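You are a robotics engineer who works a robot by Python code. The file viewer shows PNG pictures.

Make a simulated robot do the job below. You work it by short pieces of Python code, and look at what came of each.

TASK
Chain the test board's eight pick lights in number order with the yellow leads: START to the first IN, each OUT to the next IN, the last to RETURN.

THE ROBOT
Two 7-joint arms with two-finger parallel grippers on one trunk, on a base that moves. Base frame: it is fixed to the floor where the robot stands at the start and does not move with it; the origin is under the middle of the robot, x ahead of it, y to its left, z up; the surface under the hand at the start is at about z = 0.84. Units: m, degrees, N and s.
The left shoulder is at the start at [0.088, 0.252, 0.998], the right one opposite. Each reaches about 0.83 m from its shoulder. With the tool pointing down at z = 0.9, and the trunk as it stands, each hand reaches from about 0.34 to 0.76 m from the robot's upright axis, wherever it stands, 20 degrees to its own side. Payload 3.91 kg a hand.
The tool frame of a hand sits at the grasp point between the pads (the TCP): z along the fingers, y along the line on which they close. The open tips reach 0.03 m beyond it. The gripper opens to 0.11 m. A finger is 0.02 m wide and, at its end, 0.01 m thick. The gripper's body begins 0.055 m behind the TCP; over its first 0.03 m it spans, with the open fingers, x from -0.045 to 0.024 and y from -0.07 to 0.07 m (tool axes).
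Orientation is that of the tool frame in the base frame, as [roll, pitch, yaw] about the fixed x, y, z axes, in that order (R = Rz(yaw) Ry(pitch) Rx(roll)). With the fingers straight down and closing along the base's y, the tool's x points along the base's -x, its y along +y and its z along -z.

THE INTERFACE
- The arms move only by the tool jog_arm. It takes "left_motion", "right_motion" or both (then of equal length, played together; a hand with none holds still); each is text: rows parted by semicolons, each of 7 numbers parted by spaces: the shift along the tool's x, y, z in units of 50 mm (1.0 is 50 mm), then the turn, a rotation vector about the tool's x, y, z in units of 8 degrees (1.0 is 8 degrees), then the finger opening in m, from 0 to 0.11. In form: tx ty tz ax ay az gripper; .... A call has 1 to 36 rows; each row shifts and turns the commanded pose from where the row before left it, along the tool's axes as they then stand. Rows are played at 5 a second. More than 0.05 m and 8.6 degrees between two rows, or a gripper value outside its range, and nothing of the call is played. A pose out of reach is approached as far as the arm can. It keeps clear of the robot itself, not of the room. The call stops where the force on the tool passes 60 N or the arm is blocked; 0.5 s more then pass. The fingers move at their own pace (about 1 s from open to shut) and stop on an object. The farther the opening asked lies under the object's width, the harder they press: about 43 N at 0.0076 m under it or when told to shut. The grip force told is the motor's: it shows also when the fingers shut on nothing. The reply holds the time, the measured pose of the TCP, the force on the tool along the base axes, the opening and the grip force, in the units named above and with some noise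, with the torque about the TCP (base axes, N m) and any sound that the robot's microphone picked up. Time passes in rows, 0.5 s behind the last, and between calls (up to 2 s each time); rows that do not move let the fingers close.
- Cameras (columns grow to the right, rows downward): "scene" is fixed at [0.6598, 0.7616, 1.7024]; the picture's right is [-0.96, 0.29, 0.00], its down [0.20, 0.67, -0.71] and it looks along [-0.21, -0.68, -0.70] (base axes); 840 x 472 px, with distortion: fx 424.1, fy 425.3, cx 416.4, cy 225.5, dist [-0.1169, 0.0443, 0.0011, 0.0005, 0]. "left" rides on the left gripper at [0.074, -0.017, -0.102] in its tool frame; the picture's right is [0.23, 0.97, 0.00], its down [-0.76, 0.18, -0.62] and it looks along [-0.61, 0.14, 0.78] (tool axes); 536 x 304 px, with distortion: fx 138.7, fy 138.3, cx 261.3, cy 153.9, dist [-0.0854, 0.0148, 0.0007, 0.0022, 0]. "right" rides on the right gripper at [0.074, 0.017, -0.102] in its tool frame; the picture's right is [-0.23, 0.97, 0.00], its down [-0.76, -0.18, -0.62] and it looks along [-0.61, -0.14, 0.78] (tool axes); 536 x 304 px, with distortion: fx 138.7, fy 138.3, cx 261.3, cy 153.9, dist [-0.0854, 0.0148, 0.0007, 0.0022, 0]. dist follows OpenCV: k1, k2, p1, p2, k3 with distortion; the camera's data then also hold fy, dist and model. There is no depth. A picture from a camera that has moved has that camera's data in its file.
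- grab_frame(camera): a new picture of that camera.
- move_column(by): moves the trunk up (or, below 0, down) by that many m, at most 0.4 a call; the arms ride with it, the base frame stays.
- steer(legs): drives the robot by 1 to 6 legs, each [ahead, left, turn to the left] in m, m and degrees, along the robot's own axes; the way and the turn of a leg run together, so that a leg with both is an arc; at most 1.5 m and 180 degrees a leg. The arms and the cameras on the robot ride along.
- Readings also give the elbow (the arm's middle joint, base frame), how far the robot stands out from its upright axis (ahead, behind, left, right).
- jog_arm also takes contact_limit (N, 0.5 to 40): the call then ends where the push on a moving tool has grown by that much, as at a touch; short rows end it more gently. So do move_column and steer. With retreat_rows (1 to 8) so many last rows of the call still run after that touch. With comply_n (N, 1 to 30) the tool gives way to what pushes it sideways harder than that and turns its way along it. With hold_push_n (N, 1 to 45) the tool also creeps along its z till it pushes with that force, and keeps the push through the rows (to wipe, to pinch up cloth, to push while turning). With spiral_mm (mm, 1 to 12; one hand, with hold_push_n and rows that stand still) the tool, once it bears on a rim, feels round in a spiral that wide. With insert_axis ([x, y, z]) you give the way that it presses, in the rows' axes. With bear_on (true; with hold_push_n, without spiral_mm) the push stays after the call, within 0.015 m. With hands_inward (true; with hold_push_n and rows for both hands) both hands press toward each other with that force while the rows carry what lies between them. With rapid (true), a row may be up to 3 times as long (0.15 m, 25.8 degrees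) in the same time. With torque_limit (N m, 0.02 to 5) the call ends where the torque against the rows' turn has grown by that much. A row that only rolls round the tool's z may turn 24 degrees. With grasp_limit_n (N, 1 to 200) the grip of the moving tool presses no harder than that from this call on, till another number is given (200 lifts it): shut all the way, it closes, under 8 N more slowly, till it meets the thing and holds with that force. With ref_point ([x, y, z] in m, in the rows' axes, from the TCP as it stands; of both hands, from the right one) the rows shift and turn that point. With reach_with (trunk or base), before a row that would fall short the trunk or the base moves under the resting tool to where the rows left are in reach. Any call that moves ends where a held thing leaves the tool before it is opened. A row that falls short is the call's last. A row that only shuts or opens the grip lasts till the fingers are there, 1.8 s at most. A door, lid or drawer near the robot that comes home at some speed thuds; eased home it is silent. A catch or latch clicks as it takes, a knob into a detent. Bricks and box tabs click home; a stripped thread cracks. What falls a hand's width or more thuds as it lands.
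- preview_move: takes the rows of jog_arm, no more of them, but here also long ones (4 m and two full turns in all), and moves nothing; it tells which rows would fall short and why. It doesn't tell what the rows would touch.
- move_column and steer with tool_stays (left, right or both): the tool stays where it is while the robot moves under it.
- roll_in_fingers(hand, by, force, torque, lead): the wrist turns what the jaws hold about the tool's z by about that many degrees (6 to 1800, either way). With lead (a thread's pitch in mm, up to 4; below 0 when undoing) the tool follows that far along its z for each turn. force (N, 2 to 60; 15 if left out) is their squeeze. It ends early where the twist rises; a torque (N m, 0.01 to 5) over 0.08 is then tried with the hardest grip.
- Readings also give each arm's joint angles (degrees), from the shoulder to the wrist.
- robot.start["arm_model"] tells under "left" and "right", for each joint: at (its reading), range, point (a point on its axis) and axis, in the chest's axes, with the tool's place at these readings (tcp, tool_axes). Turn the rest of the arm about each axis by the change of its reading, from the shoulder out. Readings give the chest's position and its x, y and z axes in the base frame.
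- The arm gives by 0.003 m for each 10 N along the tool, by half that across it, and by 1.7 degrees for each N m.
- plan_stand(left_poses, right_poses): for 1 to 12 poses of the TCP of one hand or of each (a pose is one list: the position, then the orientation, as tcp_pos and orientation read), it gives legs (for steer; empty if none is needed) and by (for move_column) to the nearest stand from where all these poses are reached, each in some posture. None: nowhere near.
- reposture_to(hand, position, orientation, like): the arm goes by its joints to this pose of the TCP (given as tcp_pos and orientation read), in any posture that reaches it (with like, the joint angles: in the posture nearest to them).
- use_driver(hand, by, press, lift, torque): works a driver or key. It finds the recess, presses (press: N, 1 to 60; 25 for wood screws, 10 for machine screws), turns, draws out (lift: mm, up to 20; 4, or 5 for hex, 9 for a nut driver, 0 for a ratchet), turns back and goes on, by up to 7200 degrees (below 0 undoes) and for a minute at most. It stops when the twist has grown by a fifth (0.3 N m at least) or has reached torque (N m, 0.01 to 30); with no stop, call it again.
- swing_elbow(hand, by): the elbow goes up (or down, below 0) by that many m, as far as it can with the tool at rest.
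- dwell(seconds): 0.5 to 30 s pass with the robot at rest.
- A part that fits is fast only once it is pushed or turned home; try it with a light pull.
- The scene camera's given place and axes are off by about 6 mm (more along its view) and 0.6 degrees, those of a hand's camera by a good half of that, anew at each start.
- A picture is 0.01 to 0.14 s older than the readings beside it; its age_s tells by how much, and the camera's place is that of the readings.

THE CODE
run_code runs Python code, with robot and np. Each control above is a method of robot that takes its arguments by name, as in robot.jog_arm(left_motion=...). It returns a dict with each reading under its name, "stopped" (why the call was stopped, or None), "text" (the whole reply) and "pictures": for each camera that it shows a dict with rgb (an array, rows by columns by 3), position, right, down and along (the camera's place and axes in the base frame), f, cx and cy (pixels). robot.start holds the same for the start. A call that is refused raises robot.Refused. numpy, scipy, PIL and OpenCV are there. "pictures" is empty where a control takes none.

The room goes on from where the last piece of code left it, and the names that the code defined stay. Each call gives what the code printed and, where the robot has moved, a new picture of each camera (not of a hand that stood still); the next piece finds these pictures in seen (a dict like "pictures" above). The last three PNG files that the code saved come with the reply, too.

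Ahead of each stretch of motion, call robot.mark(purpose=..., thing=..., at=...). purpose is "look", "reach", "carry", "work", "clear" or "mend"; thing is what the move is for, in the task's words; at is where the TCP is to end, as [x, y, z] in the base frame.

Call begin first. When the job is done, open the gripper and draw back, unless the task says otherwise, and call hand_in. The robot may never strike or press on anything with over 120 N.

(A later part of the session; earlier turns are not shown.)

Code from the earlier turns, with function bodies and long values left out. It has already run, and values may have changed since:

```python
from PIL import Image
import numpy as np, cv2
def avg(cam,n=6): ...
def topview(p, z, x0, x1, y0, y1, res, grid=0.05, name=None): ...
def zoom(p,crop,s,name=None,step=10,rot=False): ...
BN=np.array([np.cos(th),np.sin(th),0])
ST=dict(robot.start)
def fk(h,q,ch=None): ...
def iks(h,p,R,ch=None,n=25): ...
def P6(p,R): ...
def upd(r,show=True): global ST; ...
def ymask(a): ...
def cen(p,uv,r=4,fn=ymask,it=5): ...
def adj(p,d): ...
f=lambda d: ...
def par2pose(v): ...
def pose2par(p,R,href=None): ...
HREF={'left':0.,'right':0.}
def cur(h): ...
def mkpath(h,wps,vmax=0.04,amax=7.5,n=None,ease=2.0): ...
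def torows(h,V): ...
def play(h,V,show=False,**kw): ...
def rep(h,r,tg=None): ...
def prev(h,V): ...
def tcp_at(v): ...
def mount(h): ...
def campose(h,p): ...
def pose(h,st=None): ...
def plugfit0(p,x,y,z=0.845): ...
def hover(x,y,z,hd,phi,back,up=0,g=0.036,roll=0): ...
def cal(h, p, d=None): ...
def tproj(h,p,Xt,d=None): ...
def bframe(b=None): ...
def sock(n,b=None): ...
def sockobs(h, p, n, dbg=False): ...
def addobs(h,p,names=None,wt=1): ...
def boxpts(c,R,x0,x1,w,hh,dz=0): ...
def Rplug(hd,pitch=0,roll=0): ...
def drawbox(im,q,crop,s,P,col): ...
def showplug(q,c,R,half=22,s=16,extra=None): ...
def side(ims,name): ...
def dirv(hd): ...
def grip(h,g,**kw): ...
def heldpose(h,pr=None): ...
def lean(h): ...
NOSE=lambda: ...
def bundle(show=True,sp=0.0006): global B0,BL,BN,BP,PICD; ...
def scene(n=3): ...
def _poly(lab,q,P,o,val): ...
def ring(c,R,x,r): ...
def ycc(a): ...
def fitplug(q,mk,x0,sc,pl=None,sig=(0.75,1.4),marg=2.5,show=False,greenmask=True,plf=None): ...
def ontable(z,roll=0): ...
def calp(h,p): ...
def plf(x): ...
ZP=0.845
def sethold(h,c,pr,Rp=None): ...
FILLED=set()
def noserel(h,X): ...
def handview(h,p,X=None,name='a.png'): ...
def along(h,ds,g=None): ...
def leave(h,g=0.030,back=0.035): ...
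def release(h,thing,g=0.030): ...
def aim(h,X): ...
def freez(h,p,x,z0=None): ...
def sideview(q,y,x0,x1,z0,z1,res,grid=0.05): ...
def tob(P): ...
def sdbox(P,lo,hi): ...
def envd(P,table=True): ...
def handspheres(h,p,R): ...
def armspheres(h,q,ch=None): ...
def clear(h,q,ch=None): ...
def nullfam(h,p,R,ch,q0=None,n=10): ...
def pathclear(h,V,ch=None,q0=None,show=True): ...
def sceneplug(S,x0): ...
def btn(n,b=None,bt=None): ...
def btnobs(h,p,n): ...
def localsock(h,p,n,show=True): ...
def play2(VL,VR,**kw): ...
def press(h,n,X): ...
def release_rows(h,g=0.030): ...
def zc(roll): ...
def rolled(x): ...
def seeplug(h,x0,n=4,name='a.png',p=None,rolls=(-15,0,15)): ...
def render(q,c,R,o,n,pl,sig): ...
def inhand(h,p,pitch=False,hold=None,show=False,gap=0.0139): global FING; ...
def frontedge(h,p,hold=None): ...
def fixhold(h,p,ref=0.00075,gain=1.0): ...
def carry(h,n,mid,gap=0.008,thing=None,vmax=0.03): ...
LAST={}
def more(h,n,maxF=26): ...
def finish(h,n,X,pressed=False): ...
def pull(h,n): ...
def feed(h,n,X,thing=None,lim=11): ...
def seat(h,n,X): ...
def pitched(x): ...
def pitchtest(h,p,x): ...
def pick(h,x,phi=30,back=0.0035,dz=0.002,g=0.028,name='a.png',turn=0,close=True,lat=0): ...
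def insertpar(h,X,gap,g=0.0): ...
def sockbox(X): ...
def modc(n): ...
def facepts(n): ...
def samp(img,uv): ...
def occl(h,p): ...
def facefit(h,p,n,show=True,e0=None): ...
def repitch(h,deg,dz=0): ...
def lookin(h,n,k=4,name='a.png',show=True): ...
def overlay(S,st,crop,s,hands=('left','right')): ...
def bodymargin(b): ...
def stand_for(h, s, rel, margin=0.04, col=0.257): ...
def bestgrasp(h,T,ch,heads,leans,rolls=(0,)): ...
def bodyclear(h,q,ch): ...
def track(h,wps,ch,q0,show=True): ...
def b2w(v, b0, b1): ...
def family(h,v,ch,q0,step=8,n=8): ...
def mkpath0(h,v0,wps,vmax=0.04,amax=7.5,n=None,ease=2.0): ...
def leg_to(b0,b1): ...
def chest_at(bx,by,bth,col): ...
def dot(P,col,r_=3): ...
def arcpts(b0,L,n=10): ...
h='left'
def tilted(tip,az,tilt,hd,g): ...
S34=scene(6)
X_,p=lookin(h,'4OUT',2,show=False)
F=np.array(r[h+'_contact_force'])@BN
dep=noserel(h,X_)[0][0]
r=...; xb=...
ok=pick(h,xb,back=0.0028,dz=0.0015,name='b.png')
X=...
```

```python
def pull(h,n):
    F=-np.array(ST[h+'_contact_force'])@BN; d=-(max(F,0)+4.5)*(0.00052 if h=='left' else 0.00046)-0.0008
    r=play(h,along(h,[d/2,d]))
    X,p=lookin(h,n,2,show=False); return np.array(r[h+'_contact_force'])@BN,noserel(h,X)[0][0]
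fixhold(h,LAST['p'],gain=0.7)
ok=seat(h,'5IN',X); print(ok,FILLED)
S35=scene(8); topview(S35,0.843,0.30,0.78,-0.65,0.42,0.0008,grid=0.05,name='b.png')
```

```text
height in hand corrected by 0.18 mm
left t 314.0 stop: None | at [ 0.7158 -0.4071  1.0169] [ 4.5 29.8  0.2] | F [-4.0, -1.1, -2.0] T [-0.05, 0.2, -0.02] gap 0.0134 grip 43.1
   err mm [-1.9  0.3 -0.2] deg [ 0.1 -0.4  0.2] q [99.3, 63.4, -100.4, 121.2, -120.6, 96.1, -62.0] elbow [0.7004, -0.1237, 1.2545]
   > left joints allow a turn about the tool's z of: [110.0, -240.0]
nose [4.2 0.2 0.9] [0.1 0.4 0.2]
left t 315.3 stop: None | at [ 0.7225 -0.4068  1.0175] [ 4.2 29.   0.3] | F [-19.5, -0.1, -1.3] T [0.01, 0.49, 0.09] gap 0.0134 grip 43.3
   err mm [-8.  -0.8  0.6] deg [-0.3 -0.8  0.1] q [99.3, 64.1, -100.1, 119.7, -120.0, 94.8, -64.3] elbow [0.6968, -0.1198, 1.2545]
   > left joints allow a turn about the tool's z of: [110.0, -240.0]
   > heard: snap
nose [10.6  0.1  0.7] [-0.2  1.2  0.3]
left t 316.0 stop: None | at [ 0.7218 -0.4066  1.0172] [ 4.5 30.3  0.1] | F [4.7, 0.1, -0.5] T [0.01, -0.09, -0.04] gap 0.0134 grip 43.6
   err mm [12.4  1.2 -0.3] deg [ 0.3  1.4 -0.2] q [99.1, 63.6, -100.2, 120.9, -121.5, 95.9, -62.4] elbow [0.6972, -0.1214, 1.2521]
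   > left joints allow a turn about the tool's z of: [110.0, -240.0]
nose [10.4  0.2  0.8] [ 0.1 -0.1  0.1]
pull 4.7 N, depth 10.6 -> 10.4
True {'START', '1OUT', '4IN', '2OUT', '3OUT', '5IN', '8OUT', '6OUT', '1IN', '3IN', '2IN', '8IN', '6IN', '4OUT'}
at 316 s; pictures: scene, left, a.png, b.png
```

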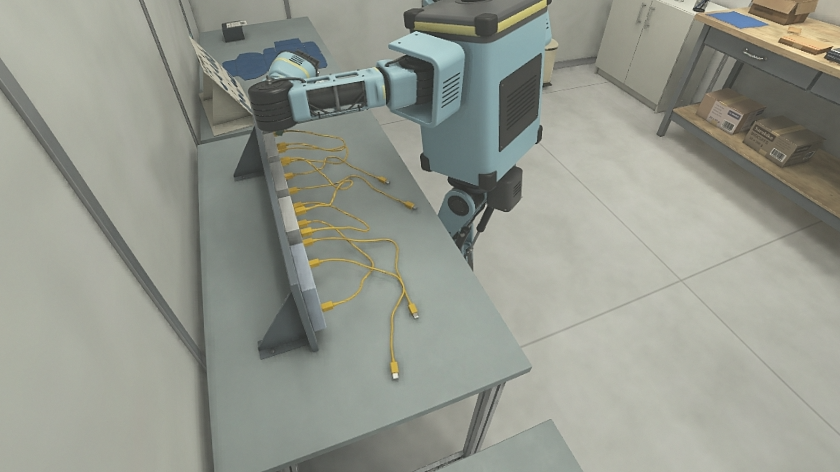

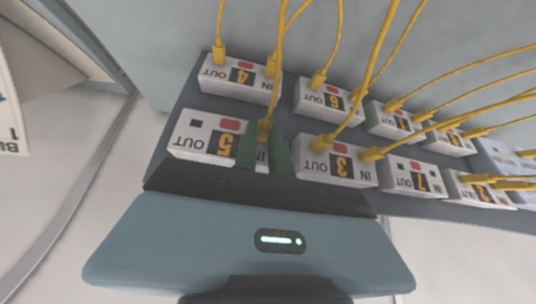

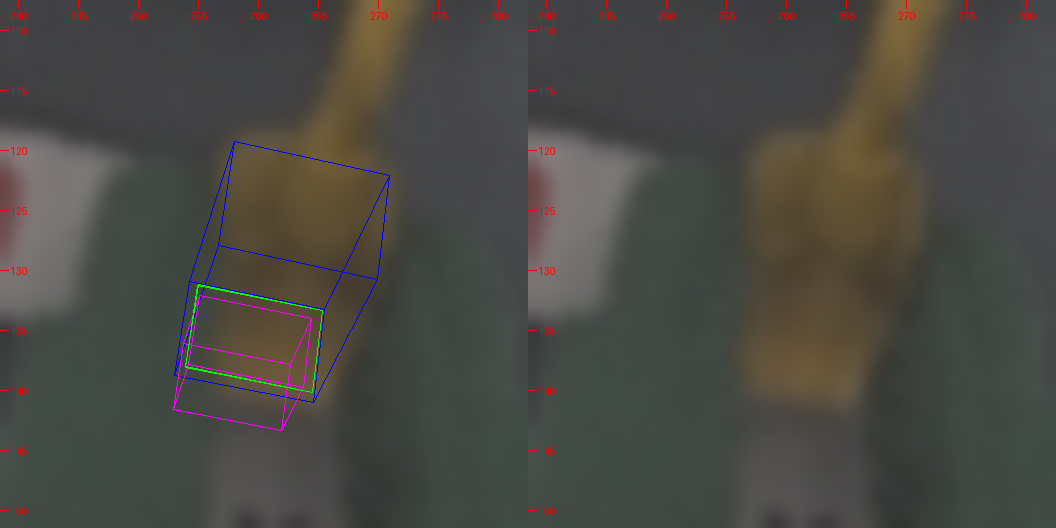

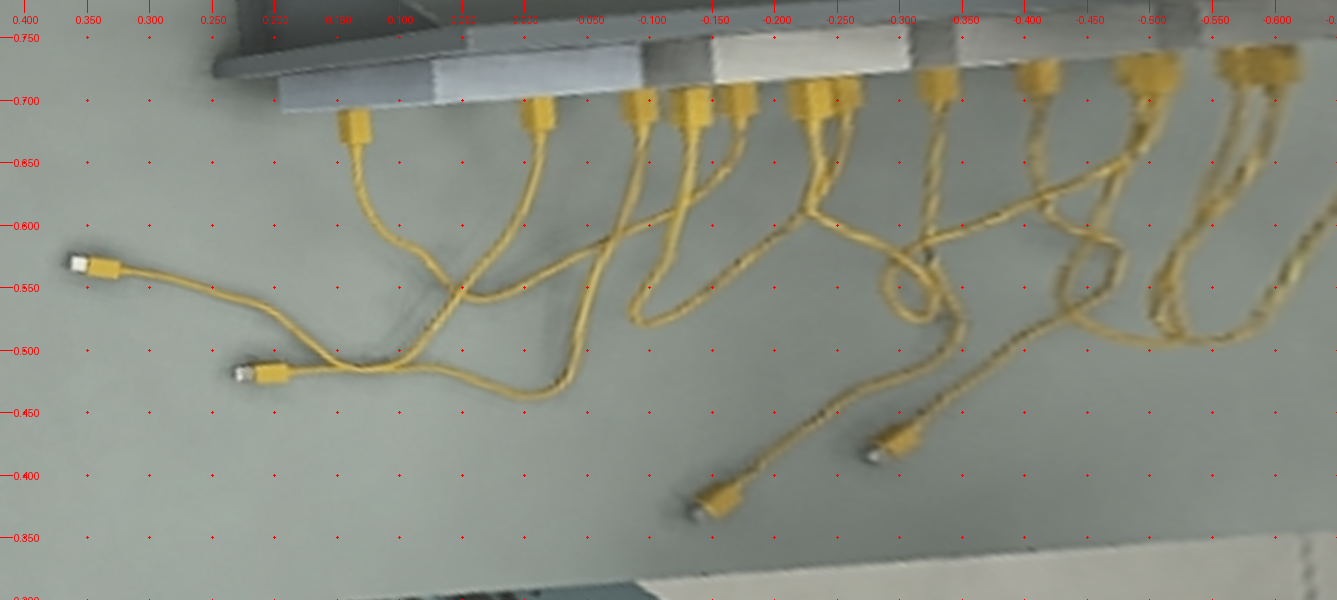

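```python
x6=sceneplug(S35,[0.385,-0.155,122]); x7=sceneplug(S35,[0.428,-0.298,122]); x8=sceneplug(S35,[0.566,0.337,82]); x9=sceneplug(S35,[0.482,0.203,90])
bC=np.array(ST['robot x, y, heading'])
def ins(n,gap=0.0): 
    X=sock(n); return list(X-BN*(0.014+gap)+[0,0,0.002])+[4.4,30,0]
def pk(x,up=0): return [x[0],x[1],0.847+up,x[2],30,0]
for b in ([0.10,-0.10,0],[0.06,-0.12,-5]):
    ch=chest_at(*b,0.257); print('STAND',b)
    print(' right'); 
    q=track('right',[[0.47,-0.30,1.0,60,22,0],pk(x6,0.04),pk(x6),[0.42,-0.2,0.95,95,30,0],[0.56,-0.38,1.05,20,30,0],ins('5OUT',0.03),ins('5OUT'),[0.62,-0.42,1.08,30,28,0],[0.48,-0.34,0.98,95,28,0],pk(x7),[0.45,-0.27,0.97,90,30,0],[0.58,-0.17,1.06,25,30,0],ins('7IN',0.03),ins('7IN')],ch,ST['right_joint angles'])
    print(' left')
    q=track('left',[[0.53,0.29,1.0,70,30,0],pk(x8),[0.55,0.27,0.98,55,30,0],[0.58,0.0,1.07,10,30,0],ins('7OUT',0.03),ins('7OUT'),[0.60,-0.05,1.08,20,30,0],[0.5,0.14,0.98,70,30,0],pk(x9),[0.55,0.16,0.93,40,30,0],ins('RETURN',0.03),ins('RETURN')],ch,ST['left_joint angles'])
```

```text
scene plug [  0.3807  -0.1497 125.4289] 3.5
scene plug [  0.4278  -0.2916 124.0249] 4.2
scene plug [ 0.5673  0.3424 81.5259] 5.3
scene plug [ 0.4833  0.2077 92.6005] 6.5
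STAND [0.1, -0.1, 0]
 right
   [0.47, -0.3, 1.0, 60.0, 22.0, 0.0] [65, 62, -63, 130, 75, -76, 4] clr 0.213/11 body 0.17 ik 0.000
   [0.38, -0.15, 0.89, 125.43, 30.0, 0.0] [59, 37, -78, 114, 82, -73, -55] clr 0.104/37 body 0.16 ik 0.000
   [0.38, -0.15, 0.85, 125.43, 30.0, 0.0] [56, 36, -80, 110, 79, -70, -59] clr 0.064/37 body 0.15 ik 0.000
   [0.42, -0.2, 0.95, 95.0, 30.0, 0.0] [60, 50, -69, 126, 79, -69, -27] clr 0.081/37 body 0.16 ik 0.000
   [0.56, -0.38, 1.05, 20.0, 30.0, 0.0] [66, 65, -56, 124, 65, -76, 34] clr 0.175/37 body 0.16 ik 0.000
   [0.7, -0.48, 1.02, 4.4, 30.0, 0.0] [69, 54, -57, 88, 61, -71, 24] clr 0.082/31 body 0.21 ik 0.000
   [0.73, -0.48, 1.02, 4.4, 30.0, 0.0] [72, 49, -57, 79, 61, -70, 20] clr 0.064/31 body 0.20 ik 0.000
   [0.62, -0.42, 1.08, 30.0, 28.0, 0.0] [72, 61, -54, 104, 77, -78, 8] clr 0.082/31 body 0.20 ik 0.000
   [0.48, -0.34, 0.98, 95.0, 28.0, 0.0] [59, 64, -58, 114, 96, -76, -52] clr 0.153/11 body 0.23 ik 0.000
   [0.43, -0.29, 0.85, 124.02, 30.0, 0.0] [51, 51, -68, 104, 89, -75, -81] clr 0.064/37 body 0.20 ik 0.000
   [0.45, -0.27, 0.97, 90.0, 30.0, 0.0] [57, 59, -59, 123, 86, -70, -34] clr 0.084/37 body 0.19 ik 0.000
   [0.58, -0.17, 1.06, 25.0, 30.0, 0.0] [72, 29, -61, 115, 52, -93, 47] clr 0.169/11 body 0.15 ik 0.000
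   [0.67, -0.11, 1.02, 4.4, 30.0, 0.0] [74, 10, -67, 86, 38, -91, 59] clr 0.082/31 body 0.11 ik 0.000
   [0.7, -0.11, 1.02, 4.4, 30.0, 0.0] [76, 8, -66, 77, 39, -87, 55] clr 0.064/31 body 0.10 ik 0.000
 left
   [0.53, 0.29, 1.0, 70.0, 30.0, 0.0] [97, 59, -100, 116, -120, 98, -53] clr 0.109/11 body 0.22 ik 0.000
   [0.57, 0.34, 0.85, 81.53, 30.0, 0.0] [82, 51, -105, 88, -126, 81, -49] clr 0.064/37 body 0.20 ik 0.000
   [0.55, 0.27, 0.98, 55.0, 30.0, 0.0] [96, 58, -103, 116, -125, 90, -63] clr 0.071/22 body 0.20 ik 0.000
   [0.58, 0.0, 1.07, 10.0, 30.0, 0.0] [103, 28, -96, 113, -117, 88, -84] clr 0.106/11 body 0.15 ik 0.000
   [0.67, -0.19, 1.02, 4.4, 30.0, 0.0] [96, -7, -97, 63, -118, 76, -100] clr 0.082/31 body 0.08 ik 0.000
   [0.7, -0.18, 1.02, 4.4, 30.0, 0.0] [95, -10, -97, 53, -117, 73, -107] clr 0.064/31 body 0.07 ik 0.000
   [0.6, -0.05, 1.08, 20.0, 30.0, 0.0] [103, 16, -94, 100, -114, 94, -76] clr 0.077/11 body 0.08 ik 0.000
   [0.5, 0.14, 0.98, 70.0, 30.0, 0.0] [92, 37, -99, 118, -114, 107, -30] clr 0.141/11 body 0.12 ik 0.000
   [0.48, 0.21, 0.85, 92.6, 30.0, 0.0] [79, 41, -104, 104, -121, 97, -18] clr 0.064/37 body 0.17 ik 0.000
   [0.55, 0.16, 0.93, 40.0, 30.0, 0.0] [93, 44, -109, 116, -131, 86, -59] clr 0.073/37 body 0.18 ik 0.000
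   [0.65, 0.12, 0.92, 4.4, 30.0, 0.0] [95, 41, -111, 100, -129, 58, -100] clr 0.052/31 body 0.18 ik 0.000
   [0.68, 0.13, 0.92, 4.4, 30.0, 0.0] [95, 38, -111, 92, -125, 56, -105] clr 0.022/31 body 0.17 ik 0.000
STAND [0.06, -0.12, -5]
 right
   [0.47, -0.3, 1.0, 60.0, 22.0, 0.0] [70, 47, -65, 117, 75, -79, -1] clr 0.213/11 body 0.19 ik 0.000
   [0.38, -0.15, 0.89, 125.43, 30.0, 0.0] [63, 25, -78, 100, 85, -77, -62] clr 0.104/37 body 0.13 ik 0.000
   [0.38, -0.15, 0.85, 125.43, 30.0, 0.0] [60, 24, -79, 96, 83, -74, -66] clr 0.064/37 body 0.12 ik 0.000
   [0.42, -0.2, 0.95, 95.0, 30.0, 0.0] [64, 37, -70, 112, 81, -72, -33] clr 0.081/37 body 0.13 ik 0.000
   [0.56, -0.38, 1.05, 20.0, 30.0, 0.0] [72, 50, -59, 111, 63, -79, 29] clr 0.175/37 body 0.17 ik 0.000
   [0.7, -0.48, 1.02, 4.4, 30.0, 0.0] [76, 38, -60, 70, 59, -70, 18] clr 0.082/31 body 0.17 ik 0.000
   [0.73, -0.48, 1.02, 4.4, 30.0, 0.0] [79, 32, -60, 59, 60, -69, 13] clr 0.064/31 body 0.16 ik 0.000
   [0.62, -0.42, 1.08, 30.0, 28.0, 0.0] [78, 45, -57, 90, 74, -80, 3] clr 0.082/31 body 0.17 ik 0.000
   [0.48, -0.34, 0.98, 95.0, 28.0, 0.0] [65, 48, -60, 100, 93, -82, -55] clr 0.153/11 body 0.19 ik 0.000
   [0.43, -0.29, 0.85, 124.02, 30.0, 0.0] [57, 38, -69, 90, 89, -81, -85] clr 0.064/37 body 0.16 ik 0.000
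   [0.45, -0.27, 0.97, 90.0, 30.0, 0.0] [62, 44, -61, 110, 86, -76, -38] clr 0.084/37 body 0.17 ik 0.000
   [0.58, -0.17, 1.06, 25.0, 30.0, 0.0] [76, 18, -63, 99, 51, -88, 39] clr 0.169/11 body 0.12 ik 0.000
   [0.67, -0.11, 1.02, 4.4, 30.0, 0.0] [79, -3, -67, 64, 39, -82, 50] clr 0.082/31 body 0.08 ik 0.000
   [0.7, -0.11, 1.02, 4.4, 30.0, 0.0] [81, -8, -67, 52, 40, -77, 45] clr 0.064/31 body 0.08 ik 0.000
 left
   [0.53, 0.29, 1.0, 70.0, 30.0, 0.0] [97, 65, -101, 111, -120, 96, -57] clr 0.109/11 body 0.22 ik 0.000
   [0.57, 0.34, 0.85, 81.53, 30.0, 0.0] [82, 54, -105, 82, -123, 77, -53] clr 0.064/37 body 0.21 ik 0.000
   [0.55, 0.27, 0.98, 55.0, 30.0, 0.0] [96, 64, -103, 112, -125, 87, -68] clr 0.071/22 body 0.21 ik 0.000
   [0.58, 0.0, 1.07, 10.0, 30.0, 0.0] [104, 36, -97, 111, -117, 86, -88] clr 0.106/11 body 0.17 ik 0.000
   [0.67, -0.19, 1.02, 4.4, 30.0, 0.0] [96, 1, -97, 63, -118, 75, -103] clr 0.082/31 body 0.09 ik 0.000
   [0.7, -0.18, 1.02, 4.4, 30.0, 0.0] [95, -3, -96, 52, -116, 72, -110] clr 0.064/31 body 0.08 ik 0.000
   [0.6, -0.05, 1.08, 20.0, 30.0, 0.0] [104, 24, -95, 99, -115, 92, -80] clr 0.077/11 body 0.09 ik 0.000
   [0.5, 0.14, 0.98, 70.0, 30.0, 0.0] [93, 45, -100, 115, -115, 104, -34] clr 0.141/11 body 0.14 ik 0.000
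   [0.48, 0.21, 0.85, 92.6, 30.0, 0.0] [79, 47, -104, 100, -120, 94, -21] clr 0.064/37 body 0.19 ik 0.000
   [0.55, 0.16, 0.93, 40.0, 30.0, 0.0] [93, 51, -108, 113, -131, 83, -64] clr 0.073/37 body 0.19 ik 0.000
   [0.65, 0.12, 0.92, 4.4, 30.0, 0.0] [94, 47, -110, 96, -126, 56, -105] clr 0.052/31 body 0.19 ik 0.000
   [0.68, 0.13, 0.92, 4.4, 30.0, 0.0] [94, 44, -109, 88, -123, 53, -110] clr 0.022/31 body 0.19 ik 0.000
at 316 s; pictures: none, as the robot has not moved
```

```python
release(h,'yellow lead in 5 IN')
V=mkpath(h,[leave(h),[0.675,-0.41,1.10,6,28,0,0.032]]); pv=prev(h,V); pathclear(h,V)
r=play(h,V)
bC=np.array(ST['robot x, y, heading']); bT=np.array([0.115,-0.10,-3.0])
L=leg_to(bC,bT); print(L)
A=arcpts(bC,L); print(np.round(A,3)); ms=[bodymargin(b_) for b_ in A]
print(np.round(ms,3)); 
for hh in ('left','right'): print(np.round([clear(hh,ST[hh+'_joint angles'],chest_at(*b_,0.257))[0] for b_ in A],3))
print(np.round([tob(b2w(cur('left'),bC,b_)[:3]) for b_ in A],3)); print(np.round([b2w(cur('right'),bC,b_)[:3] for b_ in A],3))
```

```text
left t 316.5 stop: None | at [ 0.7191 -0.4083  1.0166] [ 4.5 30.   0.1] | F [0.0, -0.4, -0.8] T [0.03, 0.02, 0.01] gap 0.0298 grip 0.0
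   err mm [-4.5 -1.9 -0.6] deg [ 0.1 -0.3  0.1] q [99.0, 63.5, -100.1, 120.6, -121.0, 95.9, -62.6] elbow [0.6986, -0.1257, 1.2522]
   > left joints allow a turn about the tool's z of: [110.0, -240.0]
preview: every row is in reach
least clearance 0.073 (part 31, row 0 of 5), worst ik 0.0001 [ 107.   61.  -93.  125. -107.  107.  -59.]
left t 318.1 stop: None | at [ 0.6749 -0.4091  1.1016] [ 5.6 28.3  0. ] | F [-0.2, -1.0, 0.4] T [0.02, 0.02, -0.02] gap 0.0316 grip 0.0
   err mm [-0.1  0.9  1.6] deg [-0.4  0.3  0. ] q [107.9, 61.0, -94.0, 125.7, -107.3, 106.7, -58.6] elbow [0.6985, -0.1368, 1.2877]
   > left joints allow a turn about the tool's z of: [110.0, -230.0]
[-0.1296, 0.1478, 52.0]
[[  0.159  -0.266 -49.8  ]
 [  0.161  -0.247 -44.6  ]
 [  0.161  -0.227 -39.4  ]
 [  0.16   -0.208 -34.2  ]
 [  0.157  -0.188 -29.   ]
 [  0.152  -0.169 -23.8  ]
 [  0.145  -0.151 -18.6  ]
 [  0.136  -0.133 -13.4  ]
 [  0.126  -0.116  -8.2  ]
 [  0.115  -0.1    -3.   ]]
[0.035 0.041 0.049 0.061 0.075 0.091 0.11  0.131 0.154 0.179]
[0.129 0.127 0.12  0.117 0.117 0.12  0.128 0.139 0.157 0.179]
[0.393 0.374 0.361 0.353 0.35  0.35  0.344 0.315 0.292 0.273]
[[-0.042 -0.34   1.102]
 [-0.031 -0.273  1.102]
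 [-0.025 -0.205  1.102]
 [-0.025 -0.137  1.102]
 [-0.032 -0.069  1.102]
 [-0.045 -0.002  1.102]
 [-0.063  0.063  1.102]
 [-0.088  0.127  1.102]
 [-0.118  0.188  1.102]
 [-0.154  0.246  1.102]]
[[ 0.148 -0.811  1.117]
 [ 0.199 -0.79   1.117]
 [ 0.249 -0.765  1.117]
 [ 0.295 -0.735  1.117]
 [ 0.339 -0.701  1.117]
 [ 0.38  -0.663  1.117]
 [ 0.417 -0.622  1.117]
 [ 0.45  -0.578  1.117]
 [ 0.479 -0.531  1.117]
 [ 0.504 -0.481  1.117]]
at 318 s; pictures: scene, left
```

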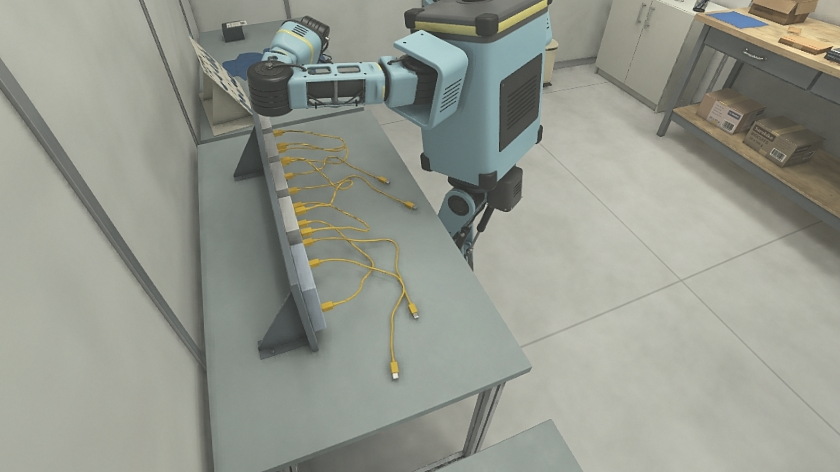

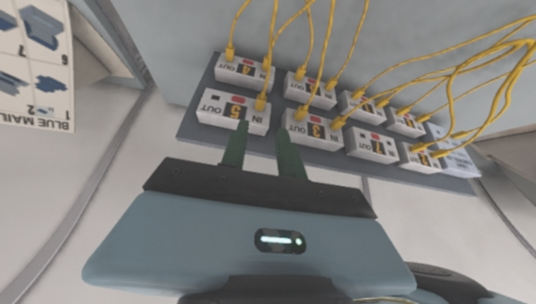

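```python
robot.mark(purpose='reach',thing='free plug of the yellow lead in 6 IN',at=tcp_at([x6[0],x6[1],ZP,x6[2],30,0]))
L[2]=51.0
r=upd(robot.steer(legs=[L]),False); print(r['stopped'],r['robot x, y, heading'],r['right_tcp_pos'],r['left_tcp_pos'],r.get('heard'))
HREF['left']=57; HREF['right']=-18
print(cur('left'),cur('right'))
h='right'
p=avg(h,4); q=cal(h,p)
S36=scene(6); topview(S36,0.843,0.30,0.78,-0.65,0.42,0.0008,grid=0.05,name='b.png')
Image.fromarray(p['rgb']).resize((1340,760),Image.BICUBIC).save('a.png')
```

```text
None [0.1169, -0.0955, -4.9] [0.4853, -0.486, 1.1446] [0.5414, 0.2115, 1.1282] None
[ 0.5502  0.2246  1.1021 55.6801 28.2535 -0.1305] [  0.4952  -0.4895   1.1162 -19.6492  21.9248   0.256 ]
at 321 s; pictures: scene, right, left, b.png, a.png
```

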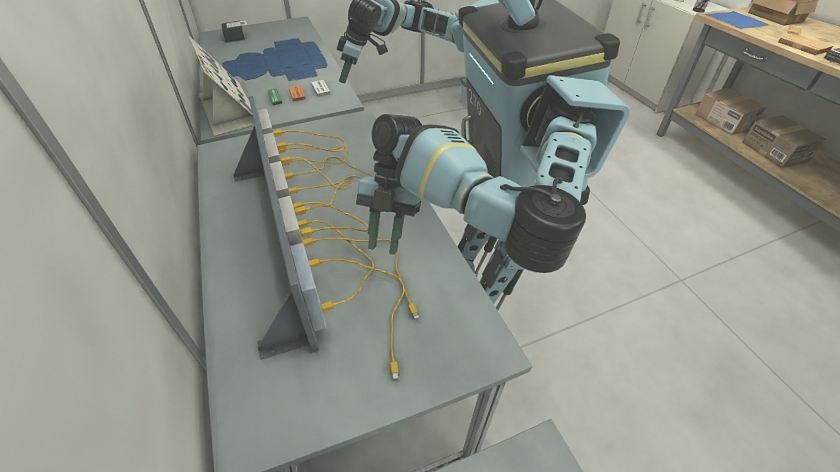

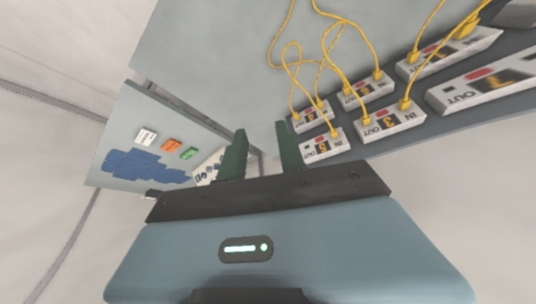

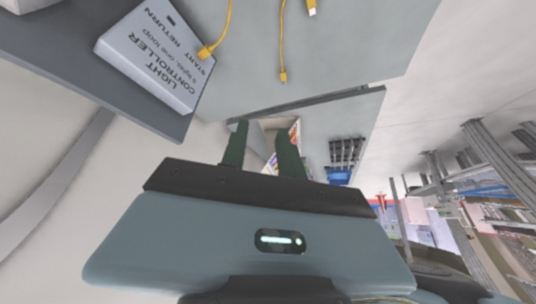

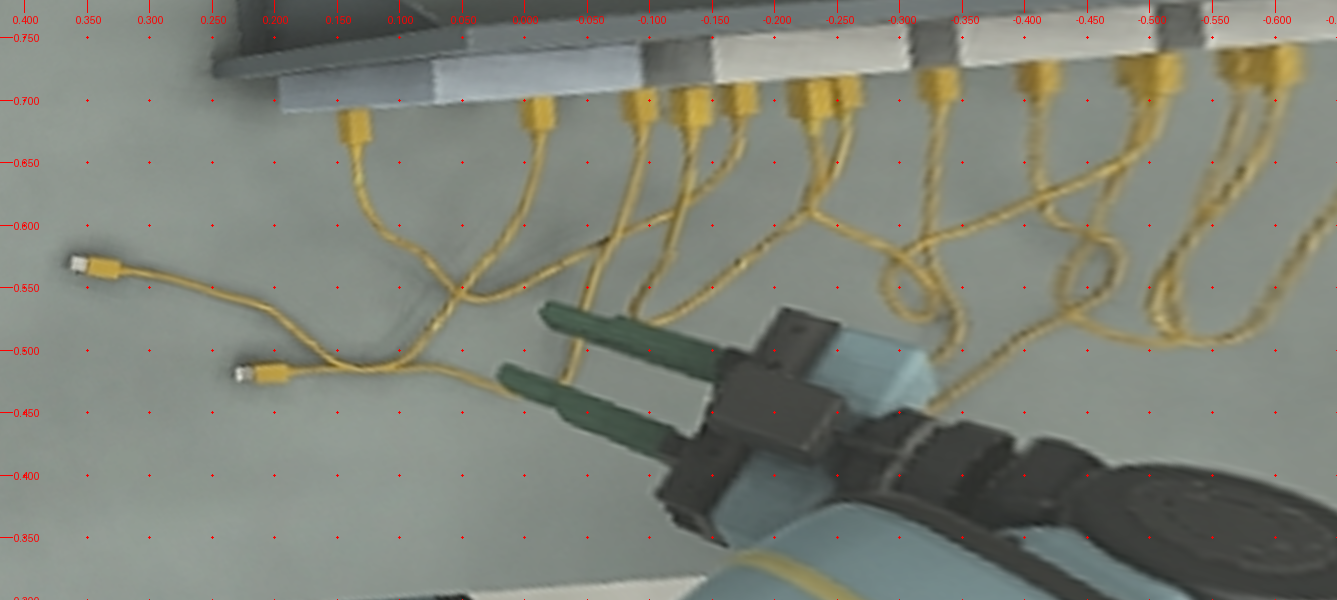

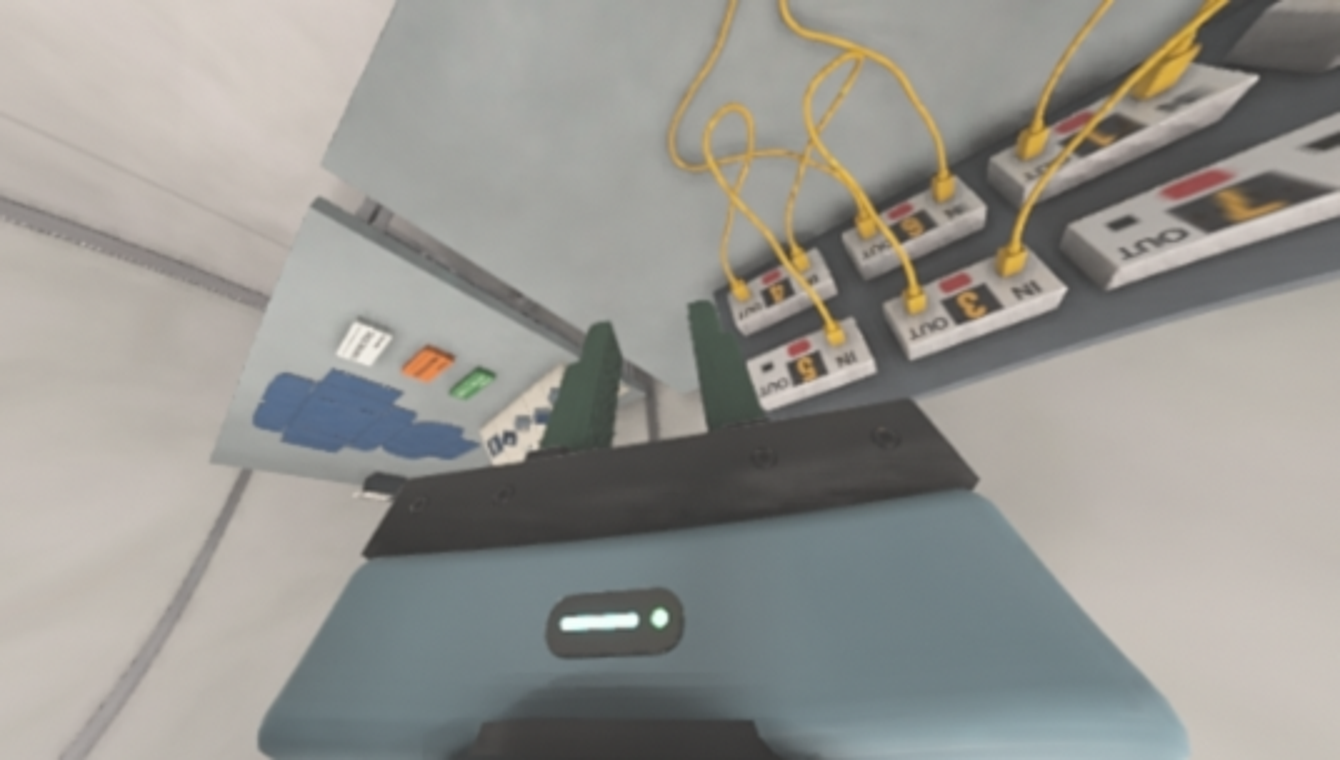

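```python
h='right'; HREF[h]=-19.6
w=hover(x6[0],x6[1],ZP+0.002,x6[2],30,0.035,g=0.032)
V=mkpath(h,[[0.45,-0.31,1.03,55,24,0,0.032],[0.405,-0.19,0.925,112,29,0,0.032],w],amax=8.0); print(len(V)); pv=prev(h,V); pathclear(h,V)
if 'every row' in pv['text']:
    r=play(h,V)
    x6,p6=seeplug(h,x6)
```

```text
21
preview: every row is in reach
least clearance 0.094 (part 37, row 20 of 21), worst ik 0.0001 [ 59.  34. -78. 111.  83. -75. -60.]
right t 325.7 stop: None | at [ 0.3898 -0.1636  0.878 ] [125.7  30.    0.1] | F [0.1, -1.0, 0.2] T [0.0, 0.01, 0.03] gap 0.032 grip 0.1
   err mm [-1.   0.4  0.7] deg [ 0.3 -0.   0.1] q [58.6, 34.2, -76.9, 111.7, 82.2, -76.2, -60.4] elbow [0.3178, -0.5296, 1.0753]
   > right joints allow a turn about the tool's z of: [230.0, -110.0]
plug [  0.3788  -0.1536 127.9197   0.    ] rms 3.1 | flat 3.1, rolled [(-11, np.float64(4.8)), (0, np.float64(3.1)), (1, np.float64(3.0))]
at 326 s; pictures: scene, right, a.png
```

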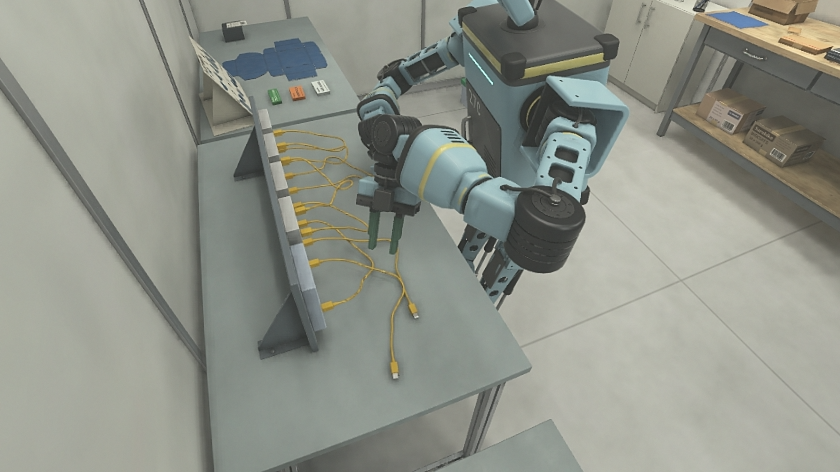

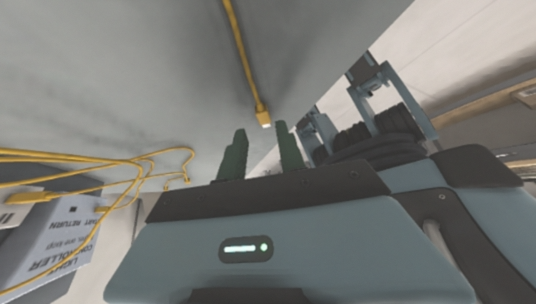

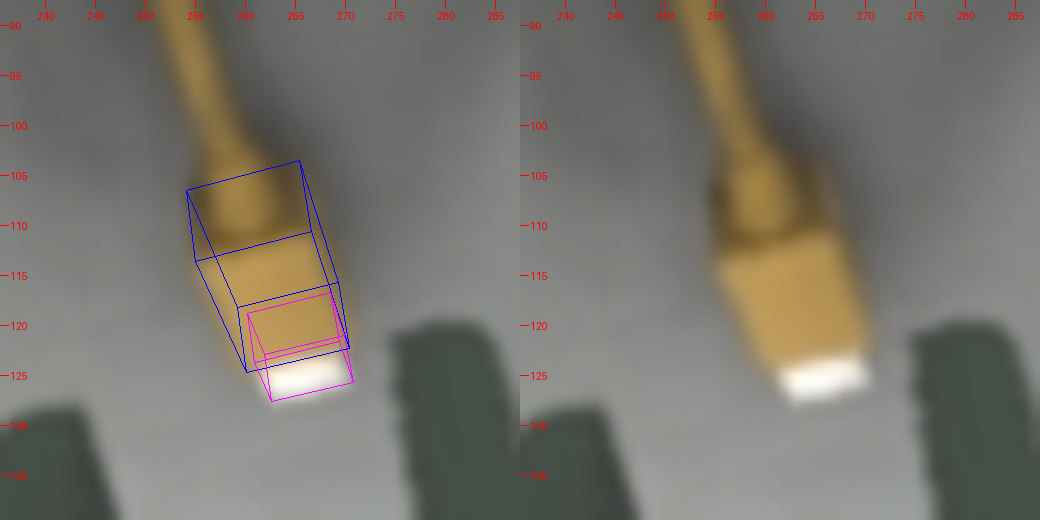

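```python
ok=pick(h,x6,back=0.003,dz=0.0018,name='b.png'); print(ok)
if ok:
    robot.mark(purpose='carry',thing='yellow lead from 6 IN to 5 OUT',at=tcp_at(insertpar(h,sock('5OUT'),-0.012)))
    V=mkpath(h,[[0.392,-0.158,0.90,118,30,0,0],[0.43,-0.21,1.0,80,30,0,0],[0.50,-0.33,1.06,40,30,0,0]],vmax=0.033); print(len(V)); pv=prev(h,V); pathclear(h,V)
    if 'every row' in pv['text']:
        r=play(h,V)
        S37=scene(3); zoom(S37,(260,100,420,260),6,'a.png',step=20)
```

```text
right t 327.6 stop: None | at [ 0.3812 -0.1553  0.8459] [127.6  30.3  -0.3] | F [0.2, 0.2, 0.3] T [0.0, 0.01, 0.01] gap 0.0277 grip 0.0
   err mm [ 0.6  0.7 -0.9] deg [-0.3  0.3 -0.3] q [56.7, 32.7, -80.1, 108.6, 80.1, -73.1, -63.7] elbow [0.3128, -0.5207, 1.0651]
   > right joints allow a turn about the tool's z of: [240.0, -110.0]
plug [  0.379   -0.1537 127.2255   0.    ] rms 3.8 | flat 3.8, rolled [(0, np.float64(3.8))]
plug from tips mm: along 2.6 left 0.8 up -0.9, turn -0.7
right t 328.6 stop: None | at [ 0.3812 -0.1554  0.846 ] [127.6  30.3  -0.3] | F [-0.3, 1.0, -0.2] T [-0.05, -0.04, 0.01] gap 0.0138 grip 43.6
   > left_mean force: [0.21, 0.21, 0.0]
   > right_mean force: [-0.08, -0.34, -0.02]
   > right joints allow a turn about the tool's z of: [240.0, -110.0]
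hold [-1.8  0.  32.1] lean 30.3
front edge after closing -0.27 mm
True
15
preview: every row is in reach
least clearance 0.070 (part 37, row 0 of 15), worst ik 0.0001 [ 67.  63. -55. 132.  74. -75.  19.]
right t 332.1 stop: None | at [ 0.5018 -0.3316  1.0625] [39.9 30.  -0.2] | F [0.1, 0.3, -0.6] T [0.03, -0.01, -0.02] gap 0.0138 grip 43.3
   err mm [ 1.8 -1.6  2.5] deg [-0.1  0.  -0.2] q [65.7, 61.7, -53.3, 131.5, 73.7, -76.9, 18.9] elbow [0.2379, -0.642, 1.1755]
   > right joints allow a turn about the tool's z of: [170.0, -190.0]
at 332 s; pictures: scene, right, b.png, a.png
```

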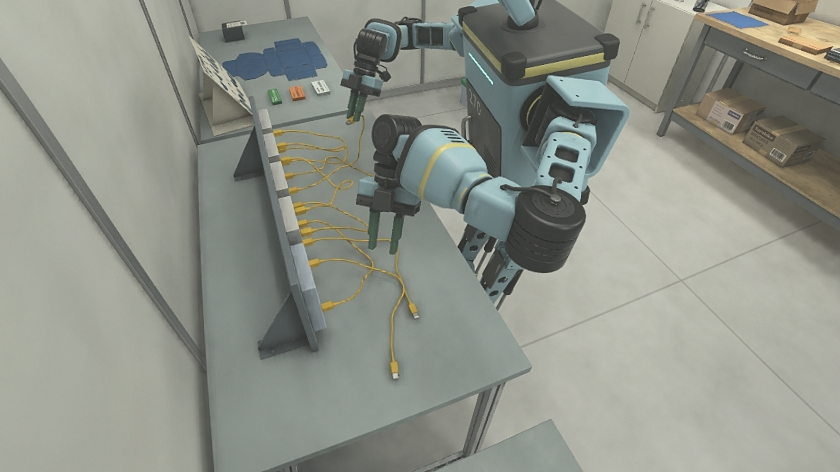

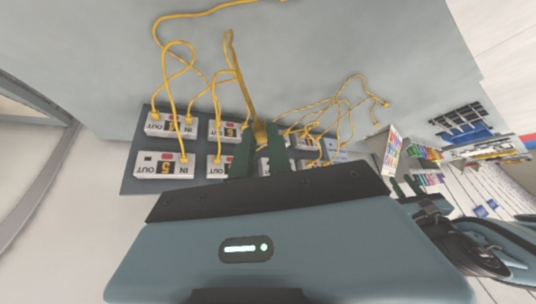

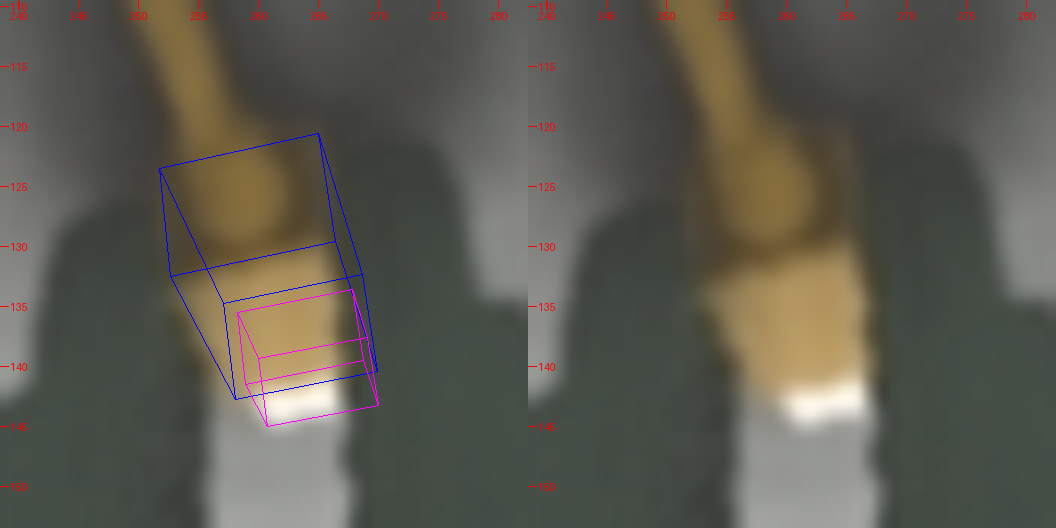

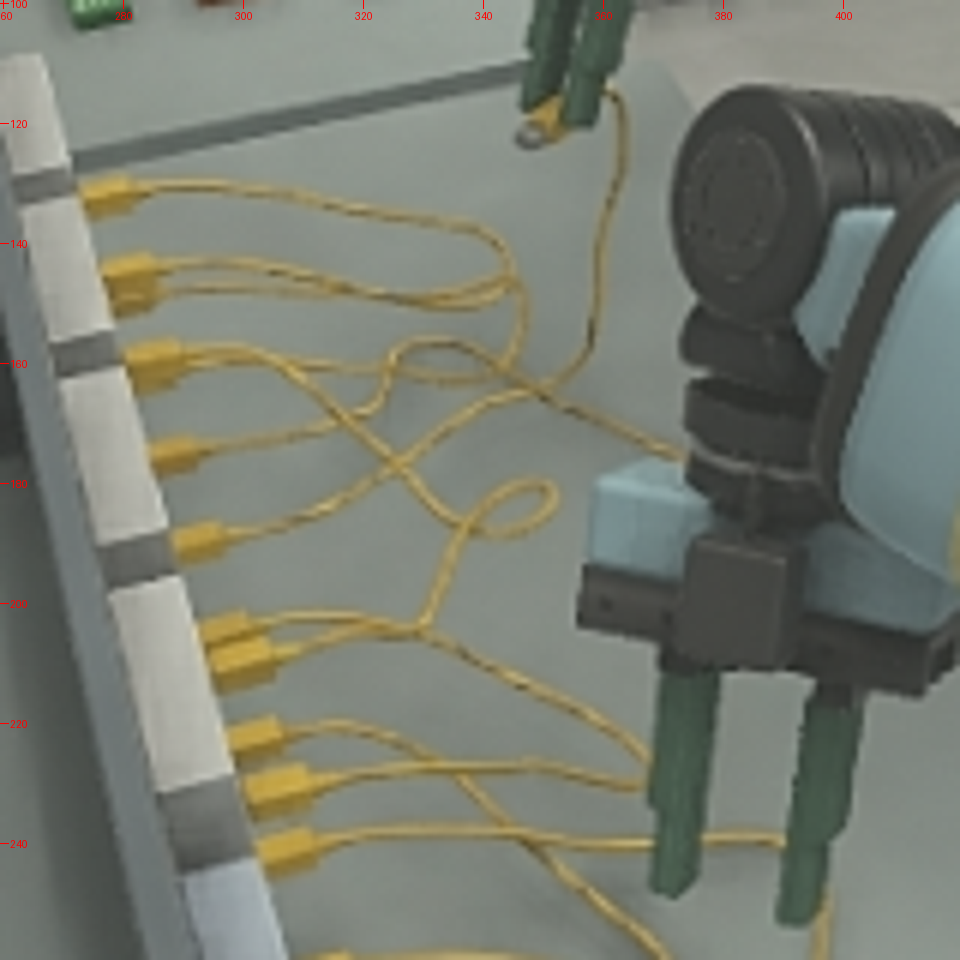

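```python
X=carry(h,'5OUT',[[0.60,-0.45,1.055,14,30,0,0]],thing='yellow lead from 6 IN to 5 OUT',vmax=0.028)
S38=scene(3); zoom(S38,(260,90,400,230),7,'b.png',step=20)
```

```text
13 rows
preview: every row is in reach
least clearance 0.075 (part 31, row 12 of 13), worst ik 0.0001 [ 70.  47. -56.  84.  60. -72.  20.]
right t 335.2 stop: None | at [ 0.7074 -0.4817  1.015 ] [ 4.3 30.2  0. ] | F [-0.3, -0.2, 0.3] T [-0.06, 0.02, 0.03] gap 0.0138 grip 42.3
   err mm [-0.   2.1  0.6] deg [-0.1 -0.1  0. ] q [71.1, 47.0, -56.7, 83.4, 59.9, -71.7, 20.9] elbow [0.3069, -0.592, 1.1591]
   > right joints allow a turn about the tool's z of: [220.0, -200.0]
faces [('1', 2694), ('6', 2047), ('4', 4815), ('3', 4756), ('5', 4085)] shift mm [2.4 0.9 1.4] rms 0.32
nose [-10.4   1.3  -0.8] [-0.1  0.1  0. ]
front edge off by -0.07 mm
at 335 s; pictures: scene, right, a.png, b.png
```

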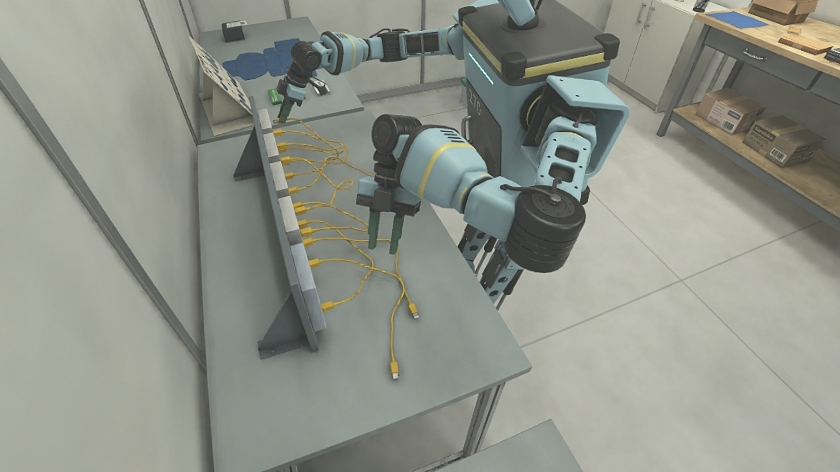

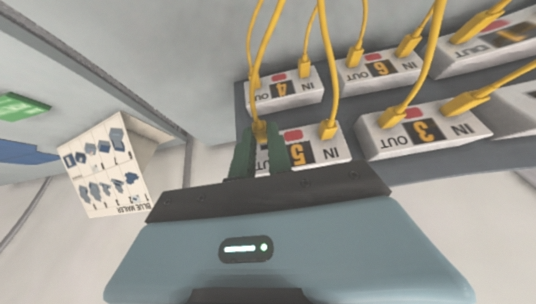

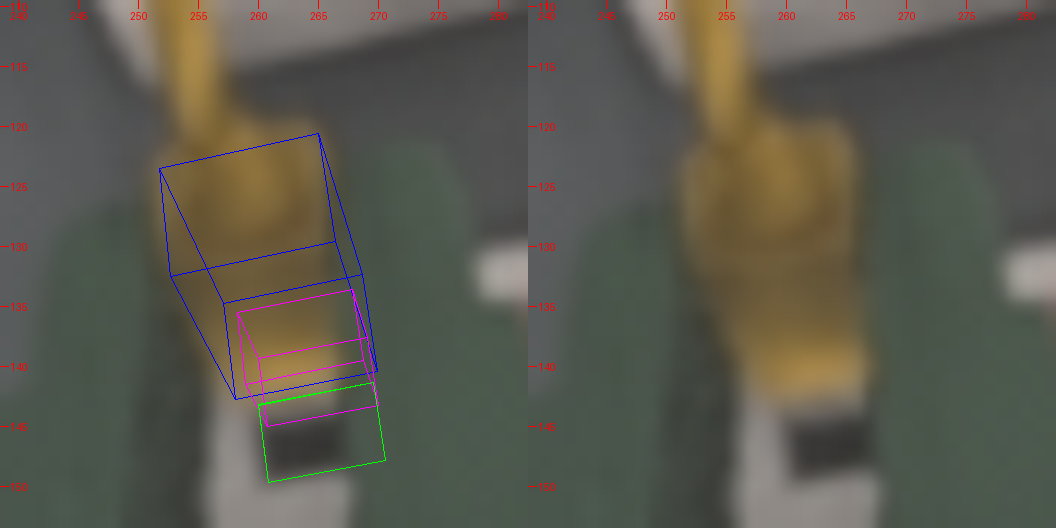

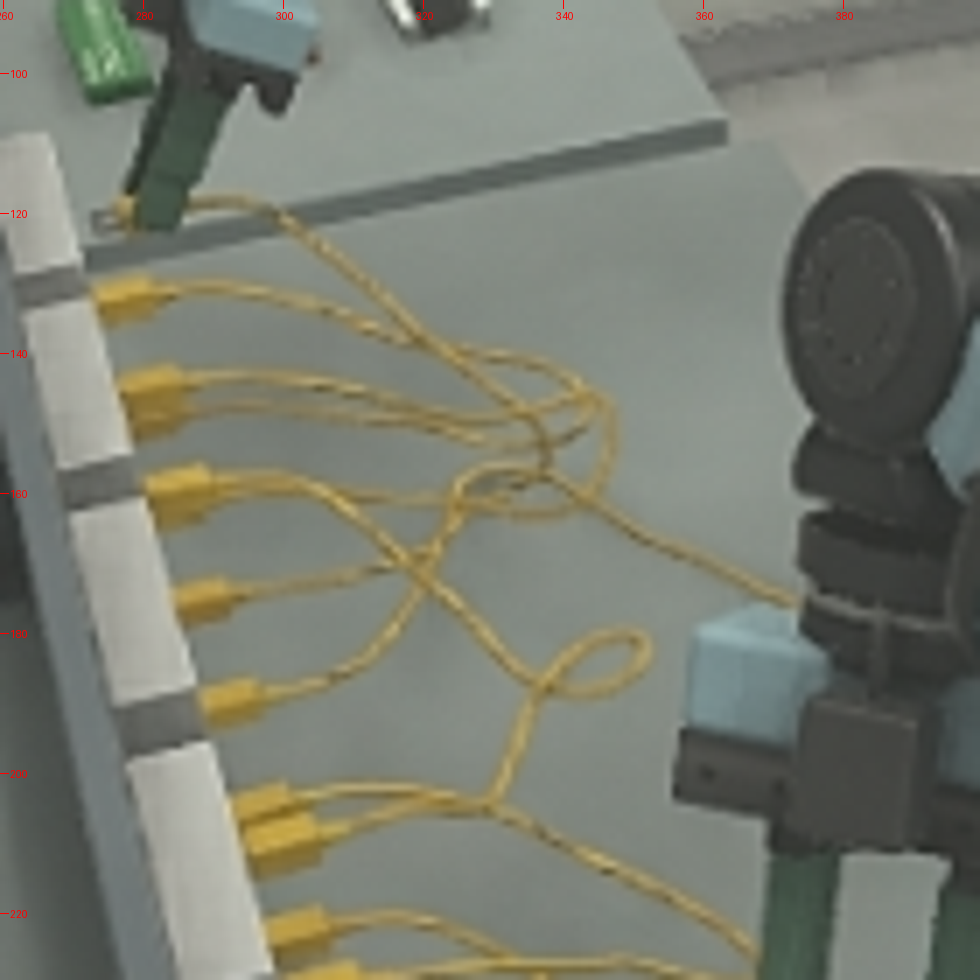

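```python
ok=seat(h,'5OUT',X); print(ok,FILLED)
S39=scene(6); topview(S39,0.843,0.33,0.78,-0.65,-0.05,0.0006,grid=0.05,name='b.png')
```

```text
right t 337.0 stop: None | at [ 0.7216 -0.4825  1.0155] [ 4.6 30.1 -0.1] | F [-4.8, -1.5, 1.6] T [-0.06, 0.03, -0.11] gap 0.0138 grip 43.1
   err mm [-2.7 -0.7 -0.3] deg [ 0.2 -0.2 -0.1] q [72.6, 44.3, -56.8, 78.7, 59.9, -71.6, 18.3] elbow [0.3203, -0.5799, 1.1615]
   > right joints allow a turn about the tool's z of: [220.0, -190.0]
nose [ 4.7 -0.1  0.7] [ 0.2  0.2 -0.1]
right t 338.4 stop: None | at [ 0.7284 -0.4817  1.0164] [ 4.6 29.2 -0. ] | F [-21.3, -2.7, 5.1] T [-0.06, 0.33, -0.04] gap 0.0138 grip 43.4
   err mm [-6.9 -0.3  0.9] deg [ 0.1 -0.9  0. ] q [73.7, 42.4, -56.9, 75.2, 60.3, -72.2, 16.7] elbow [0.3274, -0.5708, 1.1622]
   > right joints allow a turn about the tool's z of: [220.0, -190.0]
   > heard: snap
nose [10.8  0.   0.6] [ 0.2  1.1 -0. ]
right t 339.2 stop: None | at [ 0.7291 -0.4812  1.0151] [ 4.6 30.7 -0.1] | F [3.8, -1.9, 1.2] T [-0.05, -0.13, -0.13] gap 0.0138 grip 42.6
   err mm [13.4  1.5 -1.3] deg [-0.   1.4 -0.1] q [72.6, 43.8, -56.6, 77.9, 59.4, -71.2, 18.1] elbow [0.3232, -0.5789, 1.1622]
   > right joints allow a turn about the tool's z of: [220.0, -190.0]
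nose [10.9  0.   0.6] [ 0.2 -0.4 -0.1]
pull 3.6 N, depth 10.8 -> 10.9
True {'START', '1OUT', '4IN', '2OUT', '3OUT', '5IN', '8OUT', '6OUT', '1IN', '3IN', '2IN', '8IN', '6IN', '5OUT', '4OUT'}
at 339 s; pictures: scene, right, a.png, b.png
```

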